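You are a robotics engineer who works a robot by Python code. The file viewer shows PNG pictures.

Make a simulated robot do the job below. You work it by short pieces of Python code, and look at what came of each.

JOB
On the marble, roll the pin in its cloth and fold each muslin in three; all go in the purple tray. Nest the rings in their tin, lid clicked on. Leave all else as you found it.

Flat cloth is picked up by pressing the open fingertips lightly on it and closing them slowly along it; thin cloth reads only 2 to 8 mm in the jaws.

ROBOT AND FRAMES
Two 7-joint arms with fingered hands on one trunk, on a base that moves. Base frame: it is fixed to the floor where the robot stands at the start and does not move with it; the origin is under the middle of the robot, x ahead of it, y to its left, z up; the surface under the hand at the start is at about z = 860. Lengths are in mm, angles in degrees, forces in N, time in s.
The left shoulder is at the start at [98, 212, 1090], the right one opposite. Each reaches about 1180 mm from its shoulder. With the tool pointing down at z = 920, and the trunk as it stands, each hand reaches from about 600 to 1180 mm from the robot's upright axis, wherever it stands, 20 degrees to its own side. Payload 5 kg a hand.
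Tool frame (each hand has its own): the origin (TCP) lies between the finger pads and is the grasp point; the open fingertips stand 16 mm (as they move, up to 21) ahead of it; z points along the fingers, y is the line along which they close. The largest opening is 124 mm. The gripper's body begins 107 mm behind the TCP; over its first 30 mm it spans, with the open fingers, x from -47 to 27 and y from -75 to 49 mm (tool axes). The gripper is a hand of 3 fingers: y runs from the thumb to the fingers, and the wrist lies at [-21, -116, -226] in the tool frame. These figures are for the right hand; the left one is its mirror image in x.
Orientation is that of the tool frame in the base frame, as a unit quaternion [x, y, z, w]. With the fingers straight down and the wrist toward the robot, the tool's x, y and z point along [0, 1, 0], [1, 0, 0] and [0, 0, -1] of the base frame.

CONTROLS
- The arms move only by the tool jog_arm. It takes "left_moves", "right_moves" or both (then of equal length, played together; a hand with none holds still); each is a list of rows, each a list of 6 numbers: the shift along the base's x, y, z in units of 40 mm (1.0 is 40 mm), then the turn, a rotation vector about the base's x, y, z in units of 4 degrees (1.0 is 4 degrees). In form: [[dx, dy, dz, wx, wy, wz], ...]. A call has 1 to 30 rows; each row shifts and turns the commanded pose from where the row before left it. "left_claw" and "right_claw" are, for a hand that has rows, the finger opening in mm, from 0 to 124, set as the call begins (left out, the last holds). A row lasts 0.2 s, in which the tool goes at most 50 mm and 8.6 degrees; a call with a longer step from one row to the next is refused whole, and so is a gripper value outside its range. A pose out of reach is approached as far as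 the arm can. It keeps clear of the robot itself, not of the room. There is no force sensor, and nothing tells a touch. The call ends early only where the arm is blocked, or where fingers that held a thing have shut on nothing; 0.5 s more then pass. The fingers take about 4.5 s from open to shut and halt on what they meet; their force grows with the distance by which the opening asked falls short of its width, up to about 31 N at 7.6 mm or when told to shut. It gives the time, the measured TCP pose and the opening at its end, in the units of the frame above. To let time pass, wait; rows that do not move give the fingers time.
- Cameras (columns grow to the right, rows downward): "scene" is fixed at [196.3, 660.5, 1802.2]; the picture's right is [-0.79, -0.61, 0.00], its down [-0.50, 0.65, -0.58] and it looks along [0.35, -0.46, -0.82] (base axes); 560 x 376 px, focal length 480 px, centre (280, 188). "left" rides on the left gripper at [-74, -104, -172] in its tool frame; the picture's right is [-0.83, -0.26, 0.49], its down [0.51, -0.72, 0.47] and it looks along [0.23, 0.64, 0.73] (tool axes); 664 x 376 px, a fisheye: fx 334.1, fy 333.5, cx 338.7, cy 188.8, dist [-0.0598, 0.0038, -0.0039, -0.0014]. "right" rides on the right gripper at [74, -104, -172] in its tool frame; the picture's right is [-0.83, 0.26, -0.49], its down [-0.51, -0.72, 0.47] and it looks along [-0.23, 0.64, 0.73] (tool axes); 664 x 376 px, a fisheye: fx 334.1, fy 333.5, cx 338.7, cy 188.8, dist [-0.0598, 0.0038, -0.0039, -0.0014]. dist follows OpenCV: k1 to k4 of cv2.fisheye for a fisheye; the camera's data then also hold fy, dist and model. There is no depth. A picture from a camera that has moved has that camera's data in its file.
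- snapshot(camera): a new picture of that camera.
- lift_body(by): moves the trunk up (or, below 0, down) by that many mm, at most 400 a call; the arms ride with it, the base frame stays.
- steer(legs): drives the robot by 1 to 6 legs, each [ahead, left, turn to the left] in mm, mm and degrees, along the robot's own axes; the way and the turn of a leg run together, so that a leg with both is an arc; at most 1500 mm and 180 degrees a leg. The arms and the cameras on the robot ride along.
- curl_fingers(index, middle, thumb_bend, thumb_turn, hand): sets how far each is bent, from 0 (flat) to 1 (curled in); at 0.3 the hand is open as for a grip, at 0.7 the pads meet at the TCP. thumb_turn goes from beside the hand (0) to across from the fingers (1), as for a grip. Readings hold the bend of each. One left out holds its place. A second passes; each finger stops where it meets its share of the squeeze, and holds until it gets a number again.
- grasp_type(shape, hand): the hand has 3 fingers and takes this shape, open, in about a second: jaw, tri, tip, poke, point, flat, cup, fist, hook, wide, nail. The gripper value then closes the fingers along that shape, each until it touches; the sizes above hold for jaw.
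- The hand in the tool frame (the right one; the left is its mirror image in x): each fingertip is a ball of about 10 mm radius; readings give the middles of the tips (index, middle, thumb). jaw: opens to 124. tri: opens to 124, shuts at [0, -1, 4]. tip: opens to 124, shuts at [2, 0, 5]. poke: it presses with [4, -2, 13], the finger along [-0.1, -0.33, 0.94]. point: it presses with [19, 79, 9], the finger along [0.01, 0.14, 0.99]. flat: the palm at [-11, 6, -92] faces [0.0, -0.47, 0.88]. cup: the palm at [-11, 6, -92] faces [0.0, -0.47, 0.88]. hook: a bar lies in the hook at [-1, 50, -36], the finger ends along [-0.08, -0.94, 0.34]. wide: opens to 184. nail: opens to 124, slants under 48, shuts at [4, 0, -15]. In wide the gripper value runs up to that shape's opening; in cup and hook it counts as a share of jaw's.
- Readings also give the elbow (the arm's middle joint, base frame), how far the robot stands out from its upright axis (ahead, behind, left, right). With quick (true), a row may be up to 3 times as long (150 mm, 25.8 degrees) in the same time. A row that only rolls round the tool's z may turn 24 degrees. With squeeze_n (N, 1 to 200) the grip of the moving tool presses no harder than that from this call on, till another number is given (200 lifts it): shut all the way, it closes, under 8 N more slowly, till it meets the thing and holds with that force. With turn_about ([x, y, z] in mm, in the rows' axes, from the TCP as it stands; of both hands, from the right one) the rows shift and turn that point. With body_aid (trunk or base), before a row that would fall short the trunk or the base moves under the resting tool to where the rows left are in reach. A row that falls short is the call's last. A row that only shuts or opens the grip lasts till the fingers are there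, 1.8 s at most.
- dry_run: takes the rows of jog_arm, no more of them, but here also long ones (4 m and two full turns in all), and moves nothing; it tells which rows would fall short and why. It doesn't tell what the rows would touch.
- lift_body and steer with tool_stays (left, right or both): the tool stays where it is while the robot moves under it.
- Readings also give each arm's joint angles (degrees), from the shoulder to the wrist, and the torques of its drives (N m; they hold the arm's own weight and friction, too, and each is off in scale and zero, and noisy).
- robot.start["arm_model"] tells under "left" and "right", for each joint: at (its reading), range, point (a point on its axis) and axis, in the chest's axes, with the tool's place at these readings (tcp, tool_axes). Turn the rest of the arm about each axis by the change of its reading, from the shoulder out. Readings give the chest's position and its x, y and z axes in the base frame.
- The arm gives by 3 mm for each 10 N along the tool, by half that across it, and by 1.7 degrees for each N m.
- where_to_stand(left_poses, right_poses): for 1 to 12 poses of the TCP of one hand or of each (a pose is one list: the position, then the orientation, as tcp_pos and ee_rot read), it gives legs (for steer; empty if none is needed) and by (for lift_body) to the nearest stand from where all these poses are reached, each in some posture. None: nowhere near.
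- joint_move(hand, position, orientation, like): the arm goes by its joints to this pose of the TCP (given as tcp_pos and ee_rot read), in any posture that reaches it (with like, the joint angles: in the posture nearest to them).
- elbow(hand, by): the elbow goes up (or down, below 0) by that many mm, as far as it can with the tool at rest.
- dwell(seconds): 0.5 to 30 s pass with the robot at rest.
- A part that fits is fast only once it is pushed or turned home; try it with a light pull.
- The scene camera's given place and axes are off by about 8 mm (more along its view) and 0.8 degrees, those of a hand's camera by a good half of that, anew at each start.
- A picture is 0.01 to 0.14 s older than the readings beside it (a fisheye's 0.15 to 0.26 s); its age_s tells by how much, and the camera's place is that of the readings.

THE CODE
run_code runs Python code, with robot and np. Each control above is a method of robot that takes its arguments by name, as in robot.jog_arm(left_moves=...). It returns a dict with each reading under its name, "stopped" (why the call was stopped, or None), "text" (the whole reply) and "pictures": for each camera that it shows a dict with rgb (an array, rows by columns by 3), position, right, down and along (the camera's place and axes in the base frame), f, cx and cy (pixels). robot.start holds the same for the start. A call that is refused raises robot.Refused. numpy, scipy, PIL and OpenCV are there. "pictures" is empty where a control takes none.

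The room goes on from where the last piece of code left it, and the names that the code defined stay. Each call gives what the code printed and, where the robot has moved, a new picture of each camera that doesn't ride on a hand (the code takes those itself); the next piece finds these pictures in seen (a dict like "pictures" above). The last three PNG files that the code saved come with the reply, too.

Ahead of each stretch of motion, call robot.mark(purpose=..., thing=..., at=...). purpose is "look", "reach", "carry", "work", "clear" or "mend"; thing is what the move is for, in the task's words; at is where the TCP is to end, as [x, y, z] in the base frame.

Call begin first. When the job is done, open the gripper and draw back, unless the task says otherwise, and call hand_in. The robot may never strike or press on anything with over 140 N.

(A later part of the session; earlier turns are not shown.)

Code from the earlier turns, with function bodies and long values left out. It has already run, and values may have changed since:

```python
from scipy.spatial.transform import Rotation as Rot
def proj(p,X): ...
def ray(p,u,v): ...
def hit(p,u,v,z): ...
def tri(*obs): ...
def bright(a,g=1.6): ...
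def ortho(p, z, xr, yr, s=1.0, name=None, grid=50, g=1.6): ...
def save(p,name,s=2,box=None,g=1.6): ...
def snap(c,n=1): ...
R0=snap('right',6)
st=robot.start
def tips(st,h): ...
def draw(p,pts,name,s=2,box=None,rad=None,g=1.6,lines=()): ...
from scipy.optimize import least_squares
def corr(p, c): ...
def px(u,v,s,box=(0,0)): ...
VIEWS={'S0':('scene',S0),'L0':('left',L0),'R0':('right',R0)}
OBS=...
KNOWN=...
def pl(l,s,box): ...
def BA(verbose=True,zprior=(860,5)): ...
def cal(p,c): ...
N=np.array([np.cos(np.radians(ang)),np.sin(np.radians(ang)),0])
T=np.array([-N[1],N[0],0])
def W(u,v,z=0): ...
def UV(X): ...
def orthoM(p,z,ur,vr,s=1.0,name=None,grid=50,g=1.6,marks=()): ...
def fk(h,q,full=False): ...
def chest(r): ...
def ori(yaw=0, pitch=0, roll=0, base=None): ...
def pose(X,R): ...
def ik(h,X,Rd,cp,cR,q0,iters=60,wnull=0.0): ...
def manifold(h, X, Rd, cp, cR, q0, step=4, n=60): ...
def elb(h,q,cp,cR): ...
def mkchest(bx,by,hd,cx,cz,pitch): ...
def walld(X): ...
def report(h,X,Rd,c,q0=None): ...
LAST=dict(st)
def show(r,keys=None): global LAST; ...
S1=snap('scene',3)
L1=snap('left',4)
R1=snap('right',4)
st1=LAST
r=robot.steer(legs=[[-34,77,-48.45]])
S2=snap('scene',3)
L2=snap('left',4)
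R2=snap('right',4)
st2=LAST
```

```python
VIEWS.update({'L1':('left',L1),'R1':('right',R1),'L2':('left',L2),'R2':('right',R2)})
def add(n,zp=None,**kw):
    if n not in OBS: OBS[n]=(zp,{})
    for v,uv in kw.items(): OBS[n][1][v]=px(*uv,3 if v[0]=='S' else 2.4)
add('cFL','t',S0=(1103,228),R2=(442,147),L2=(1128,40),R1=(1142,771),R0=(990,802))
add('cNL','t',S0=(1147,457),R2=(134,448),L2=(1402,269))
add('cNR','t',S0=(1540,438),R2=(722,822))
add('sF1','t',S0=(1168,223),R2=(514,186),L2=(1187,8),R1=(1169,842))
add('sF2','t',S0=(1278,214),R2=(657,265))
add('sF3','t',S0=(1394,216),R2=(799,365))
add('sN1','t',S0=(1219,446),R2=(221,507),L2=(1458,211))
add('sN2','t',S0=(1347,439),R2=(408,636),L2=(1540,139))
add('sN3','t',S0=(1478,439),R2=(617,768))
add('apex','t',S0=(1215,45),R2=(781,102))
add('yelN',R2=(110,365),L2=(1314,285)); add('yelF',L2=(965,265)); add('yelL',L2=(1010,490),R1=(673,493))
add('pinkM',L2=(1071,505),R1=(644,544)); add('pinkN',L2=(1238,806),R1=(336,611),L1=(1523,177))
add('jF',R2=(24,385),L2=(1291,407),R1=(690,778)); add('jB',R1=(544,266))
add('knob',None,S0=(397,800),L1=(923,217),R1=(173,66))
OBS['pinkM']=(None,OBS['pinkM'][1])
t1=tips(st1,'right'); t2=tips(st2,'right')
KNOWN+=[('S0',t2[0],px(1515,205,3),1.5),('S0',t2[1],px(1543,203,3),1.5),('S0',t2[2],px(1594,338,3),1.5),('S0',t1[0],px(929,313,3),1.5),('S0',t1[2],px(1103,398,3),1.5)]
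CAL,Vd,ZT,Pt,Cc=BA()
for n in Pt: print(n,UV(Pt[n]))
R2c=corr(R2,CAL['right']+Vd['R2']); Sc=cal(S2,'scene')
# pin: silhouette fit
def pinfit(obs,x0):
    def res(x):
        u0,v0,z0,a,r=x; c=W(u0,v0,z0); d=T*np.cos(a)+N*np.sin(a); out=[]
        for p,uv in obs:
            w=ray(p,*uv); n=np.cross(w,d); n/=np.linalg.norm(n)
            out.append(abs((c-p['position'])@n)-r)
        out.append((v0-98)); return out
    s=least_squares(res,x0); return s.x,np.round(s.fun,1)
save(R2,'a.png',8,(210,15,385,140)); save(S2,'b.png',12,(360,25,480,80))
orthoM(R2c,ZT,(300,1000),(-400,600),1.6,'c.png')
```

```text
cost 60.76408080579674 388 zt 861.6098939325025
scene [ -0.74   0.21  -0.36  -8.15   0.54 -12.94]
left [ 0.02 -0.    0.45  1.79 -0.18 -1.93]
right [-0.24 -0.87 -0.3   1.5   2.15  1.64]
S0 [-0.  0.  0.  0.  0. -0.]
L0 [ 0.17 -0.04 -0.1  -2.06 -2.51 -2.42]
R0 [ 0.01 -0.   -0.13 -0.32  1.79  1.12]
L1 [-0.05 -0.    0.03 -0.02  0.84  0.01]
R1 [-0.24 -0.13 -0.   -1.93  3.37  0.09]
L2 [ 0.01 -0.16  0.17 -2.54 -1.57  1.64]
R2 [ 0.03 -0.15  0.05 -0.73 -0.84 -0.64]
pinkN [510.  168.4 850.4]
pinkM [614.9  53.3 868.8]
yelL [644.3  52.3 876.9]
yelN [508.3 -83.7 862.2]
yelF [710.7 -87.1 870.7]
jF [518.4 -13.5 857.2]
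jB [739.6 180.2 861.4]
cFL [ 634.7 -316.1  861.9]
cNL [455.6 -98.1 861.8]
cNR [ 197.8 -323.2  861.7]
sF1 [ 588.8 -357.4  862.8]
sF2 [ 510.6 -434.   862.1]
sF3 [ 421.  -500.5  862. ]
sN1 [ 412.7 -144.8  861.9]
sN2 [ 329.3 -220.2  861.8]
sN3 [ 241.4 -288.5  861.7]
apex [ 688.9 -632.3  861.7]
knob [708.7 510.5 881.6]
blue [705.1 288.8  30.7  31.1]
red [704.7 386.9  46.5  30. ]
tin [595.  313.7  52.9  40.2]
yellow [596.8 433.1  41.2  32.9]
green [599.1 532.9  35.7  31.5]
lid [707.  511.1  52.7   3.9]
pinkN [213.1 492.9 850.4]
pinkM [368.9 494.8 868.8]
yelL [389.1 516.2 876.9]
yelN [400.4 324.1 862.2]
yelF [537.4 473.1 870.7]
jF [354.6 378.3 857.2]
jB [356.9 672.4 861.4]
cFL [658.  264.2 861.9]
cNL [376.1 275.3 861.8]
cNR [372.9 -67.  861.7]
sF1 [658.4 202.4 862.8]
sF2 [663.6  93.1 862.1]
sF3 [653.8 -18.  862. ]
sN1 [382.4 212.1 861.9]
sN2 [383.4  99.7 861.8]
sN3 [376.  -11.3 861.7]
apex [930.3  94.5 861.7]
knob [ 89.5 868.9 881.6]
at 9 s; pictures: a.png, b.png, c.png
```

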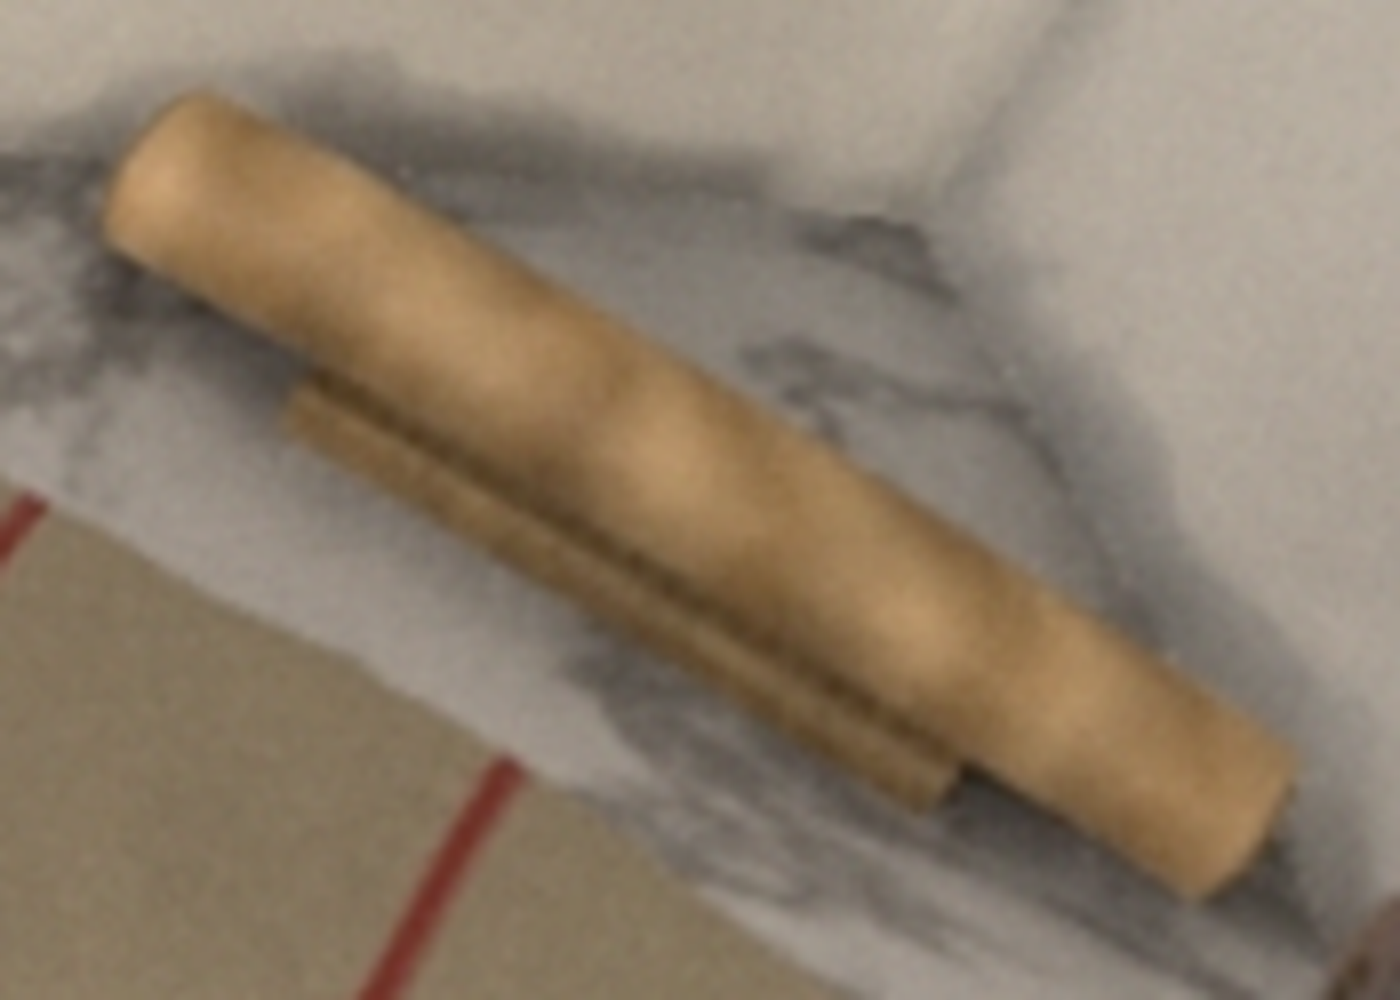

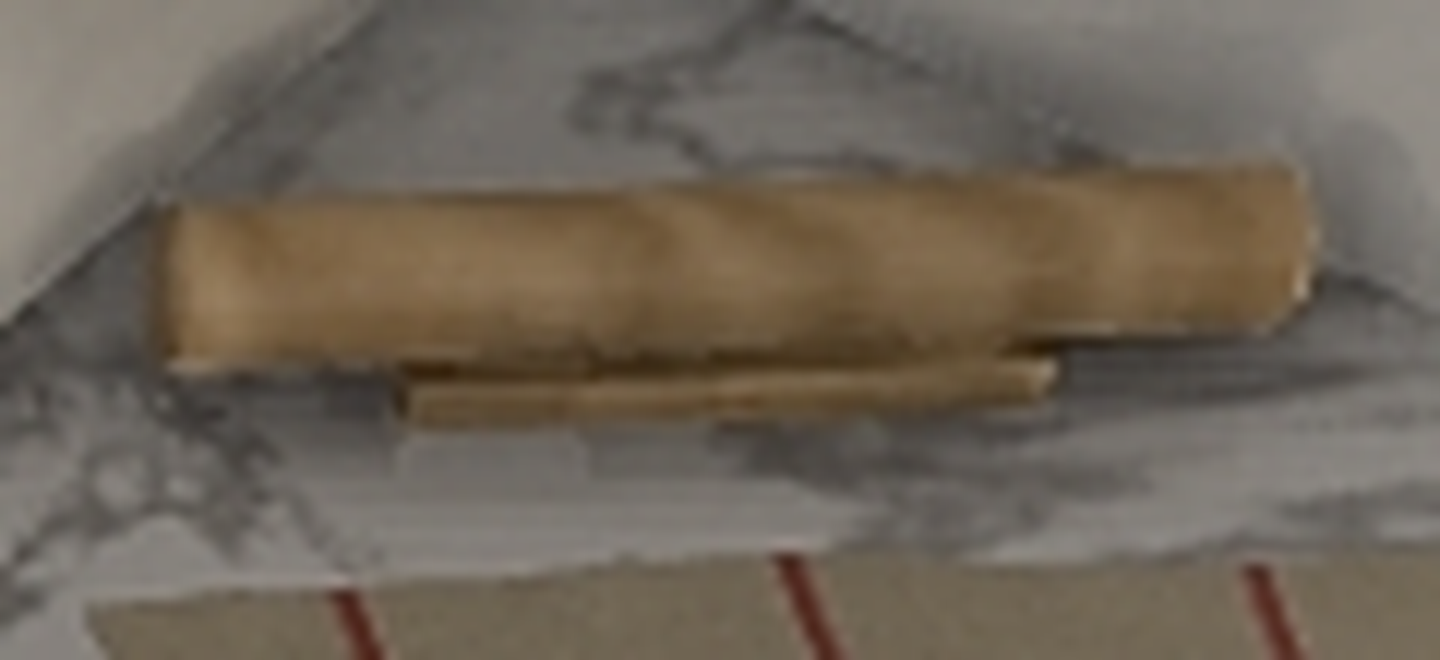

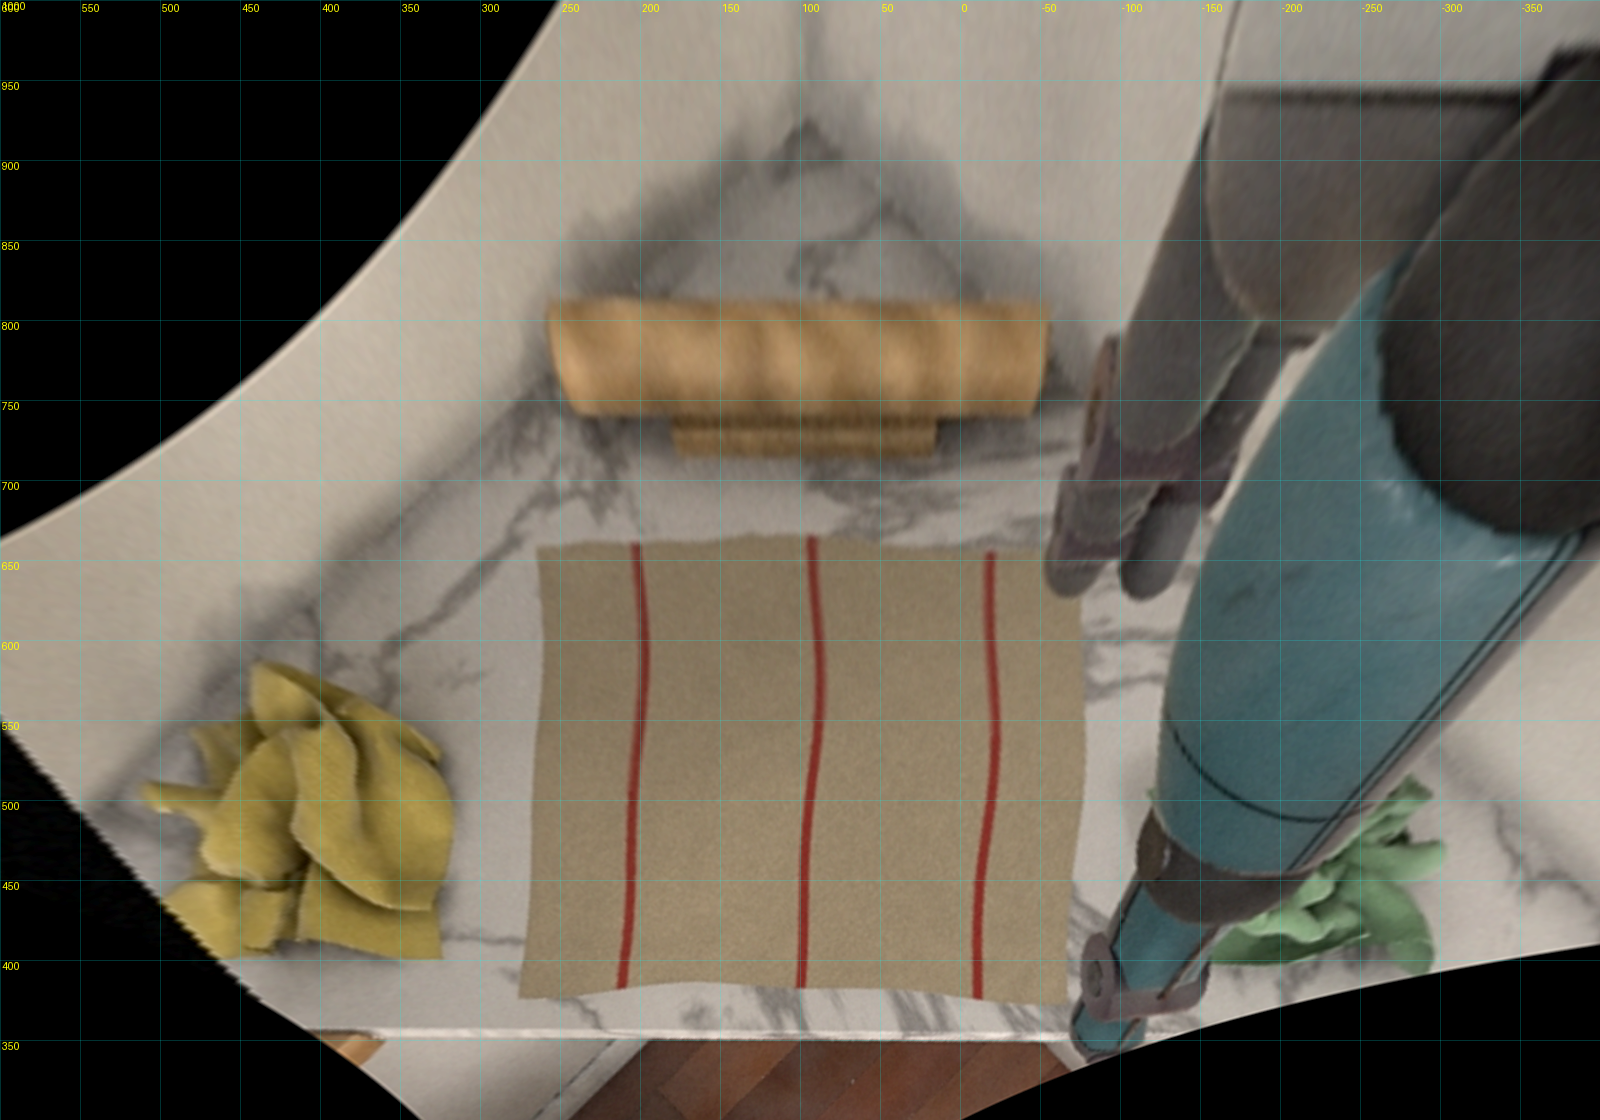

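```python
obs=[(R2c,px(u,v,8,(210,15))) for u,v in [(220,97),(500,258),(900,500),(1280,750),(130,256),(290,345),(1000,778),(1180,895)]]
obs+=[(Sc,px(u,v,12,(360,25))) for u,v in [(200,204),(700,183),(1250,160),(200,374),(350,368),(1100,340),(1240,335)]]
R0c=corr(R0,CAL['right']+Vd['R0']); R1c=corr(R1,CAL['right']+Vd['R1'])
obs+=[(R0c,px(u,v,2.4)) for u,v in [(1094,800),(1114,868),(1152,778),(1188,890)]]
obs+=[(R1c,px(u,v,2.4)) for u,v in [(1213,770),(1228,828),(1258,750),(1298,880)]]
x,f=pinfit(obs,[745,98,888,0,21]); print(x.round(2),f)
for uv in [(108,215),(205,92),(1300,762),(1200,903)]: print(UV(hit(R2c,*px(*uv,8,(210,15)),x[2])))
for uv in [(283,425),(928,812)]: print('rest',UV(hit(R2c,*px(*uv,8,(210,15)),ZT)))
for uv in [(292,400),(960,768)]: print('rest top',UV(hit(R2c,*px(*uv,8,(210,15)),ZT+12)))

CMD={}
def sync(h,r=None):
    r=r or LAST
    CMD[h]=(np.array(r[h+'_tcp_pos'],float),Rot.from_quat(r[h+'_ee_rot']).as_matrix())
sync('left'); sync('right')
from scipy.spatial.transform import Slerp
def dense(h,wps,blend):
    pts=[CMD[h]]+[(np.array(X,float),CMD[h][1] if R is None else R) for X,R in wps]
    for i,(X,R) in enumerate(wps):
        if R is None: pts[i+1]=(pts[i+1][0],pts[i][1])
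    return pts
def plan(paths,v=30,w=6,ease=True,blend=25,n=None):
    # paths: {hand:[(X,R),...]} with equal numbers of waypoints; returns poses per row
    P={h:dense(h,p,blend) for h,p in paths.items()}
    K=len(next(iter(P.values())))-1
    vs=v if isinstance(v,(list,tuple)) else [v]*K
    dur=[]
    for k in range(K):
        dur.append(max(1e-3,max(max(np.linalg.norm(p[k+1][0]-p[k][0])/vs[k],np.degrees(Rot.from_matrix(p[k+1][1]@p[k][1].T).magnitude())/w) for p in P.values())))
    tk=np.r_[0,np.cumsum(dur)]; Tt=tk[-1]
    if ease and Tt>1.5:
        m=int(np.ceil(Tt+1.0)) if n is None else n
        wt=np.ones(m); wt[0]=wt[-1]=0.5
    else:
        m=max(1,int(np.ceil(Tt-1e-6))) if n is None else n; wt=np.ones(m)
    ts=np.cumsum(wt)/wt.sum()*Tt
    out={}
    for h,p in P.items():
        Xs=np.array([q[0] for q in p]); sl=Slerp(tk,Rot.from_matrix(np.array([q[1] for q in p])))
        f=lambda t: np.array([np.interp(t,tk,Xs[:,i]) for i in range(3)])
        res=[]
        for t in ts:
            hw=min(blend/30.,t,Tt-t) if blend else 0
            X=np.mean([f(s) for s in np.linspace(t-hw,t+hw,9)],0) if hw>1e-6 else f(t)
            res.append((X,sl(min(t,Tt)).as_matrix()))
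        out[h]=res
    return out
def torows(h,poses):
    X0,R0=CMD[h]; rows=[]
    for X,R in poses:
        rows.append([float(a) for a in np.r_[(X-X0)/40,np.degrees(Rot.from_matrix(R@R0.T).as_rotvec())/4]]); X0,R0=X,R
    return rows
def dry(pl):
    n=len(next(iter(pl.values()))); k=int(np.ceil(n/30))
    r=robot.dry_run(**{h+'_moves':torows(h,(p[k-1::k]+([p[-1]] if n%k else []))[:30]) for h,p in pl.items()}); return r['text']
def play(pl,claw={},quiet=False,**kw):
    global LAST
    n=len(next(iter(pl.values()))); i=0
    while i<n:
        a={h+'_moves':torows(h,p[i:i+30]) for h,p in pl.items()}
        if i==0: a.update({h+'_claw':float(c) for h,c in claw.items()})
        r=robot.jog_arm(**a,**kw); LAST=r
        for h,p in pl.items(): CMD[h]=p[min(i+30,n)-1]
        i+=30
        if r.get('stopped'):
            print('STOPPED',r['stopped'])
            for h in pl: sync(h)
            break
    if not quiet: stat(list(pl))
    return r
def stat(hs=('left','right')):
    r=LAST
    for h in hs:
        e=UV(np.array(r[h+'_tcp_pos'])-CMD[h][0]); er=np.degrees((Rot.from_quat(r[h+'_ee_rot'])*Rot.from_matrix(CMD[h][1]).inv()).as_rotvec())
        print('t%.1f'%r['clock'],h,'uvz',UV(r[h+'_tcp_pos']),'err',e,UV(er),'w',r[h+'_grip_width'],'tips',r[h+'_fingertips'],'\n    q',np.round(r[h+'_joint angles']),'tq',r[h+'_joint torques'],'elb',UV(r[h+'_elbow']).round(),'wall %.0f'%walld(r[h+'_elbow']))
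def go(claw={},v=30,w=6,blend=25,ease=True,n=None,check=True,quiet=False,kw={},**paths):
    pl=plan(paths,v,w,ease,blend,n)
    if check:
        t=dry(pl)
        if not t.startswith('every row is in reach'): print('NOT RUN:',t); return None
    return play(pl,claw,quiet,**kw)
def mark(p,t,X): robot.mark(purpose=p,thing=t,at=[float(round(a,1)) for a in X])
print(dry(plan({'right':[(W(740,96,960),ori(0,10)),(W(745,96,886),ori(0,10))]})))
print(dry(plan({'right':[(W(740,96,960),ori(0,0)),(W(745,96,886),ori(0,0))]})))
```

```text
[7.4193e+02 9.8000e+01 8.8496e+02 1.0000e-02 1.9860e+01] [-0.4 -1.1 -1.  -1.2 -0.1 -0.6 -0.8 -0.9 -0.5  0.4  1.3  0.8  0.6  0.4
  0.4 -1.6  1.3  1.3 -0.3 -1.4  2.   0.5  1.  -0. ]
[719.9 232.3 885. ]
[776.8 243.1 885. ]
[774.  -47.9 885. ]
[711.4 -37.7 885. ]
rest [716.7 176.3 861.6]
rest [717.3  17.  861.6]
rest top [710.6 174.9 873.6]
rest top [720.3  16.8 873.6]
every row is in reach
right fingertips at the last pose, as now bent (base frame): [[621.0, -540.0, 894.0], [603.0, -557.0, 893.0], [521.0, -440.0, 871.0]]
every row is in reach
right fingertips at the last pose, as now bent (base frame): [[621.0, -540.0, 882.0], [603.0, -557.0, 881.0], [520.0, -439.0, 884.0]]
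at 9 s; pictures: scene
```

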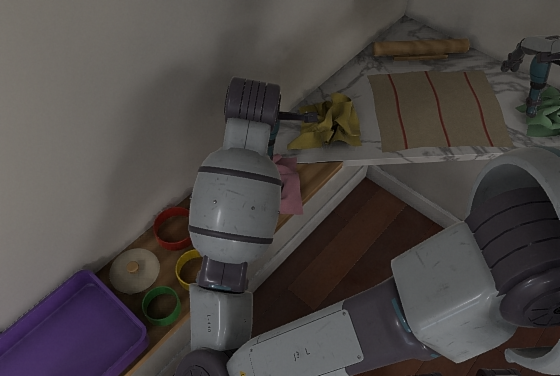

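```python
mark('reach','pin',W(742,99,893))
go(right=[(W(680,85,985),ori()),(W(742,99,935),ori())],claw={'right':72},v=32)
def hsnap(h,n=2): return cal(snap(h,n),h)
R3=hsnap('right')
cyl=lambda u,z,r,v: [W(u+r*np.cos(a),v,z+r*np.sin(a)) for a in np.linspace(0,2*np.pi,25)]
draw(R3,tips(LAST,'right'),'a.png',2.4,rad=10,lines=[cyl(742,885,20,237),cyl(742,885,20,-43),cyl(742,885,20,97),[W(717,176,ZT),W(717,97,ZT),W(717,17,ZT)]])
```

```text
t12.7 right uvz [740.9  98.8 934.9] err [-1.1 -0.2 -0.1] [0. 0. 0.] w 73.4 tips [[8.5, 44.0, 5.2], [-15.6, 46.3, 4.5], [0.0, -47.0, 4.2]] 
    q [ 84.  14. -74.  60.  40. -62.  50.] tq [45.58, 0.42, 15.74, 7.23, -0.98, 1.06, -0.01] elb [ 280. -198. 1187.] wall 254
at 13 s; pictures: scene, a.png
```

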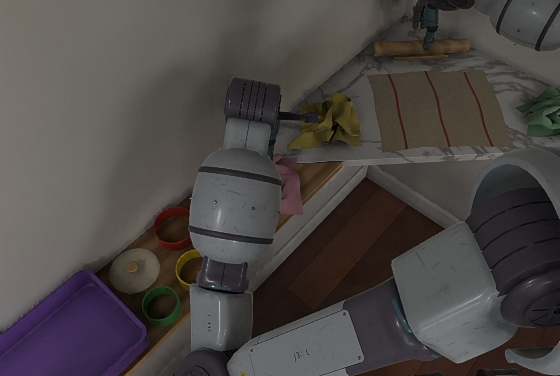

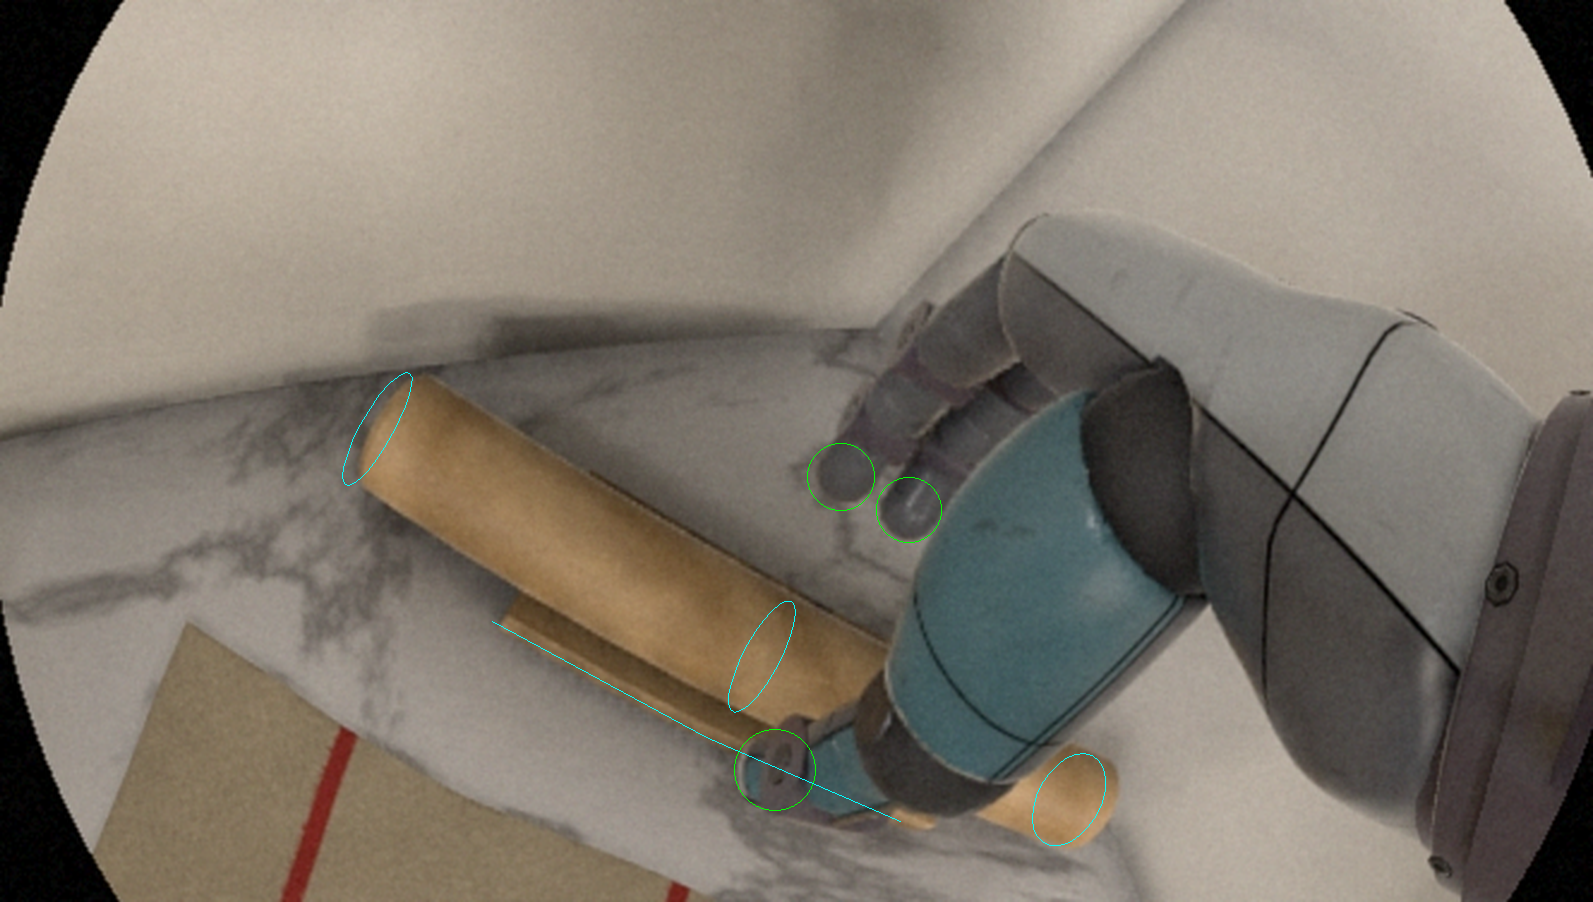

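```python
obs+=[(R3,px(u,v,2.4)) for u,v in [(430,376),(590,475),(870,632),(370,494),(520,594),(700,694),(1000,826),(1095,752)]]
x,f=pinfit(obs,[745,98,888,0,21]); print(x.round(2),f)
print(UV(hit(R3,*px(364,487,2.4),x[2]-8)),UV(hit(R3,*px(425,374,2.4),x[2]+8)),UV(hit(R3,*px(1119,790,2.4),x[2]+15)))
go(right=[(W(743,96,890),ori())],v=20)
def grip(claw,n=1,quiet=False,**kw):
    return play({h:[CMD[h]]*n for h in claw},claw,quiet,**kw)
grip({'right':0},n=8,squeeze_n=20)
R4=hsnap('right'); save(R4,'a.png',2.4)
```

```text
[7.4461e+02 9.8000e+01 8.8310e+02 1.0000e-02 2.0290e+01] [-0.6 -1.4 -1.5 -1.8 -0.6 -0.9 -0.9 -0.9 -0.9 -0.3  0.4  0.4  0.4  0.4
  0.5 -1.9  1.2  1.  -0.8 -2.1  1.4  0.5  0.9  0.3  0.9  2.2  0.5  1.3
  1.2  0.2  1.   0. ]
[727.2 232.3 875.1] [764.4 233.9 891.1] [748.1 -58.5 898.1]
t13.9 right uvz [742.2  95.6 890.6] err [-0.8 -0.4  0.6] [0. 0. 0.] w 73.4 tips [[8.5, 44.0, 5.2], [-15.6, 46.3, 4.5], [0.0, -47.0, 4.2]] 
    q [ 82.  13. -76.  56.  39. -58.  50.] tq [45.62, -0.04, 15.46, 7.35, -0.9, 1.01, -0.03] elb [ 275. -190. 1170.] wall 263
t17.4 right uvz [742.2  96.  892.1] err [-0.8  0.   2.1] [ 0.  -0.3 -0.1] w 42.0 tips [[7.8, 31.1, 4.0], [-16.0, 33.9, 3.4], [-0.1, -27.1, 2.8]] 
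    q [ 82.  13. -76.  56.  39. -58.  51.] tq [42.02, -0.51, 14.18, 6.04, -0.53, 0.52, -0.22] elb [ 275. -190. 1170.] wall 263
at 17 s; pictures: scene, a.png
```

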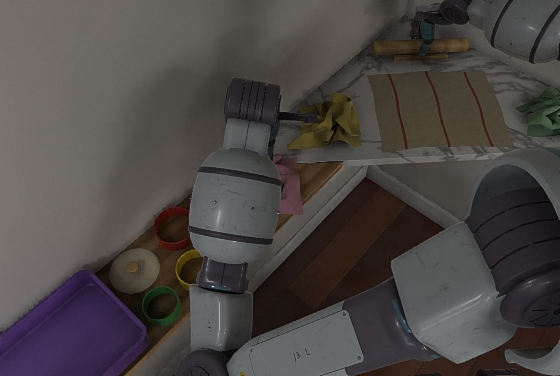

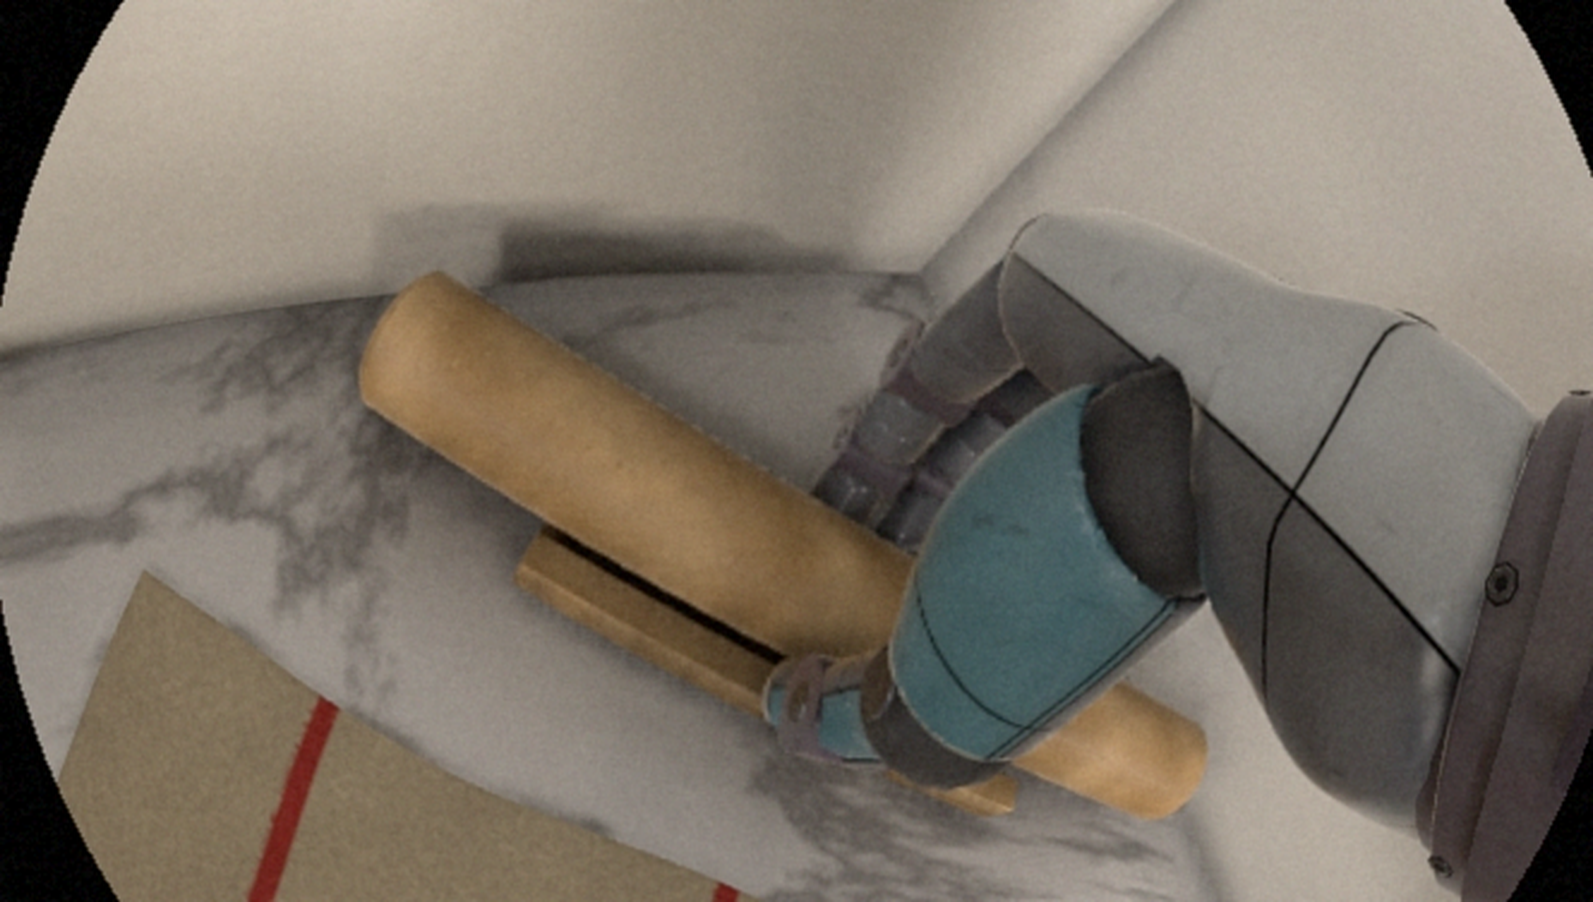

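```python
mark('carry','pin',W(520,100,892))
go(right=[(W(740,96,925),ori()),(W(690,97,935),ori()),(W(550,100,925),ori(-1)),(W(520,100,902),ori(-1))],v=[14,25,30,18])
R5=hsnap('right'); S5=cal(snap('scene'),'scene')
draw(R5,tips(LAST,'right'),'a.png',2.4,rad=10,lines=[cyl(521,894,21,236),cyl(521,894,21,-44)])
```

```text
t20.4 right uvz [519.1 100.4 902.4] err [-0.9  0.4  0.4] [ 0.2 -0.2 -0. ] w 41.5 tips [[7.8, 30.0, 4.5], [-16.0, 33.9, 3.4], [-0.1, -27.1, 2.8]] 
    q [ 75.  30. -79. 102.  29. -79.  73.] tq [37.62, 1.75, 20.57, 7.56, -1.54, 0.61, -0.05] elb [ 214. -320. 1136.] wall 214
at 20 s; pictures: scene, a.png
```

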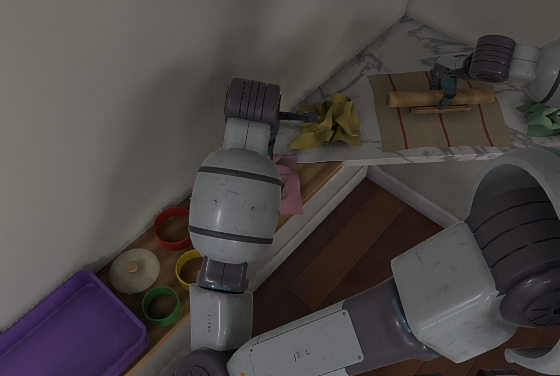

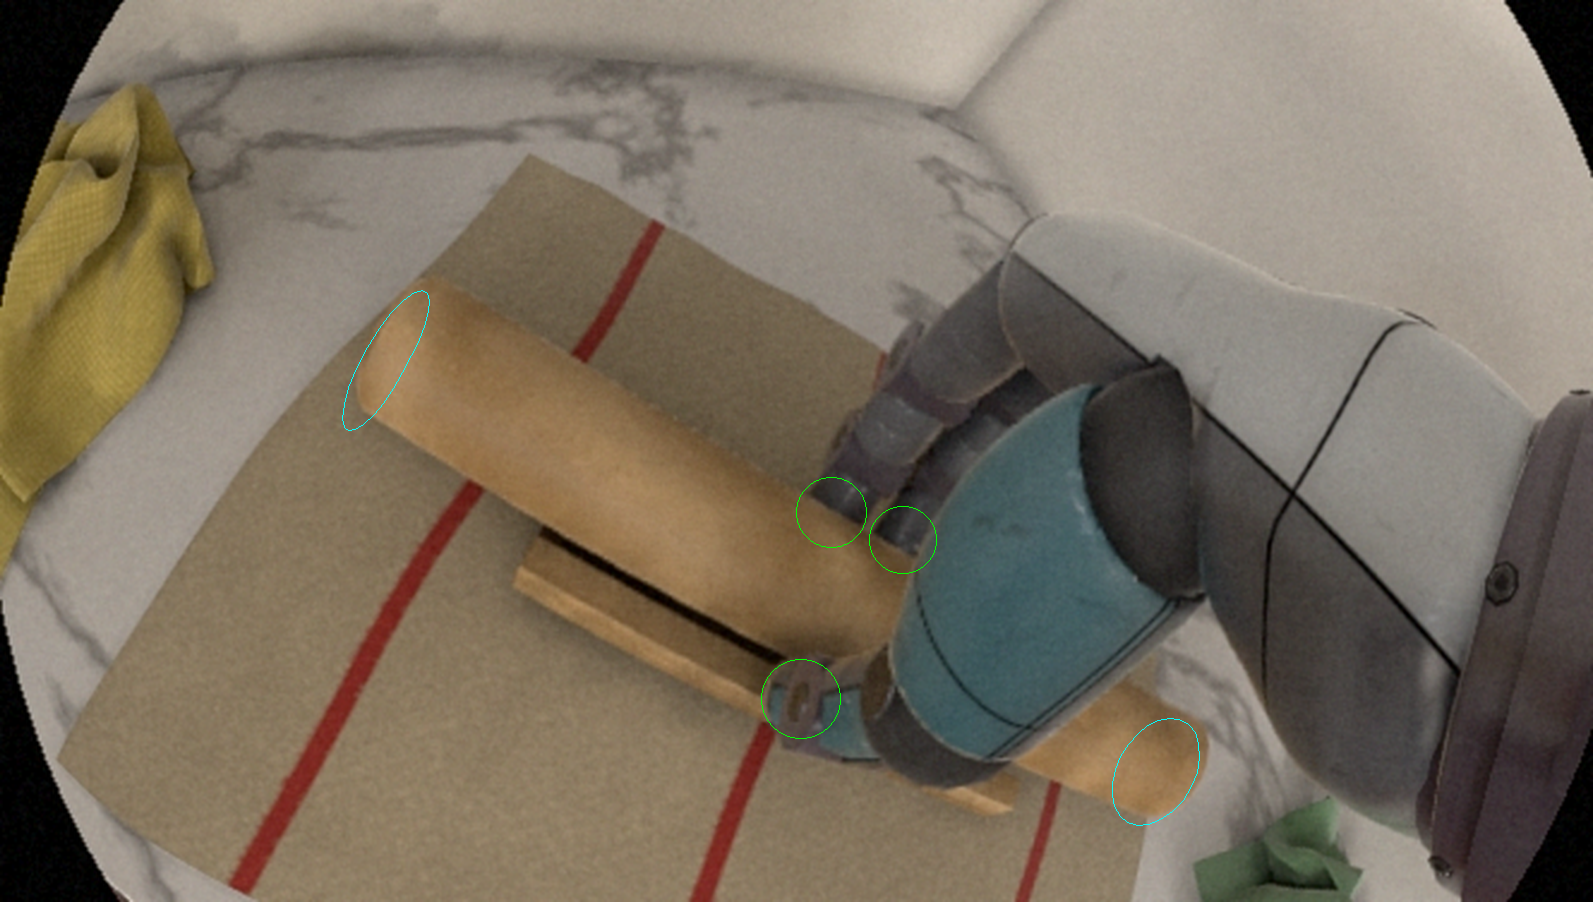

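```python
save(R4,'a.png',8,(140,100,350,310),g=2.2); save(R4,'b.png',10,(330,260,510,360),g=2.2); save(R3,'c.png',8,(130,140,340,330),g=2.2)
```

```text
at 20 s; pictures: a.png, b.png, c.png
```

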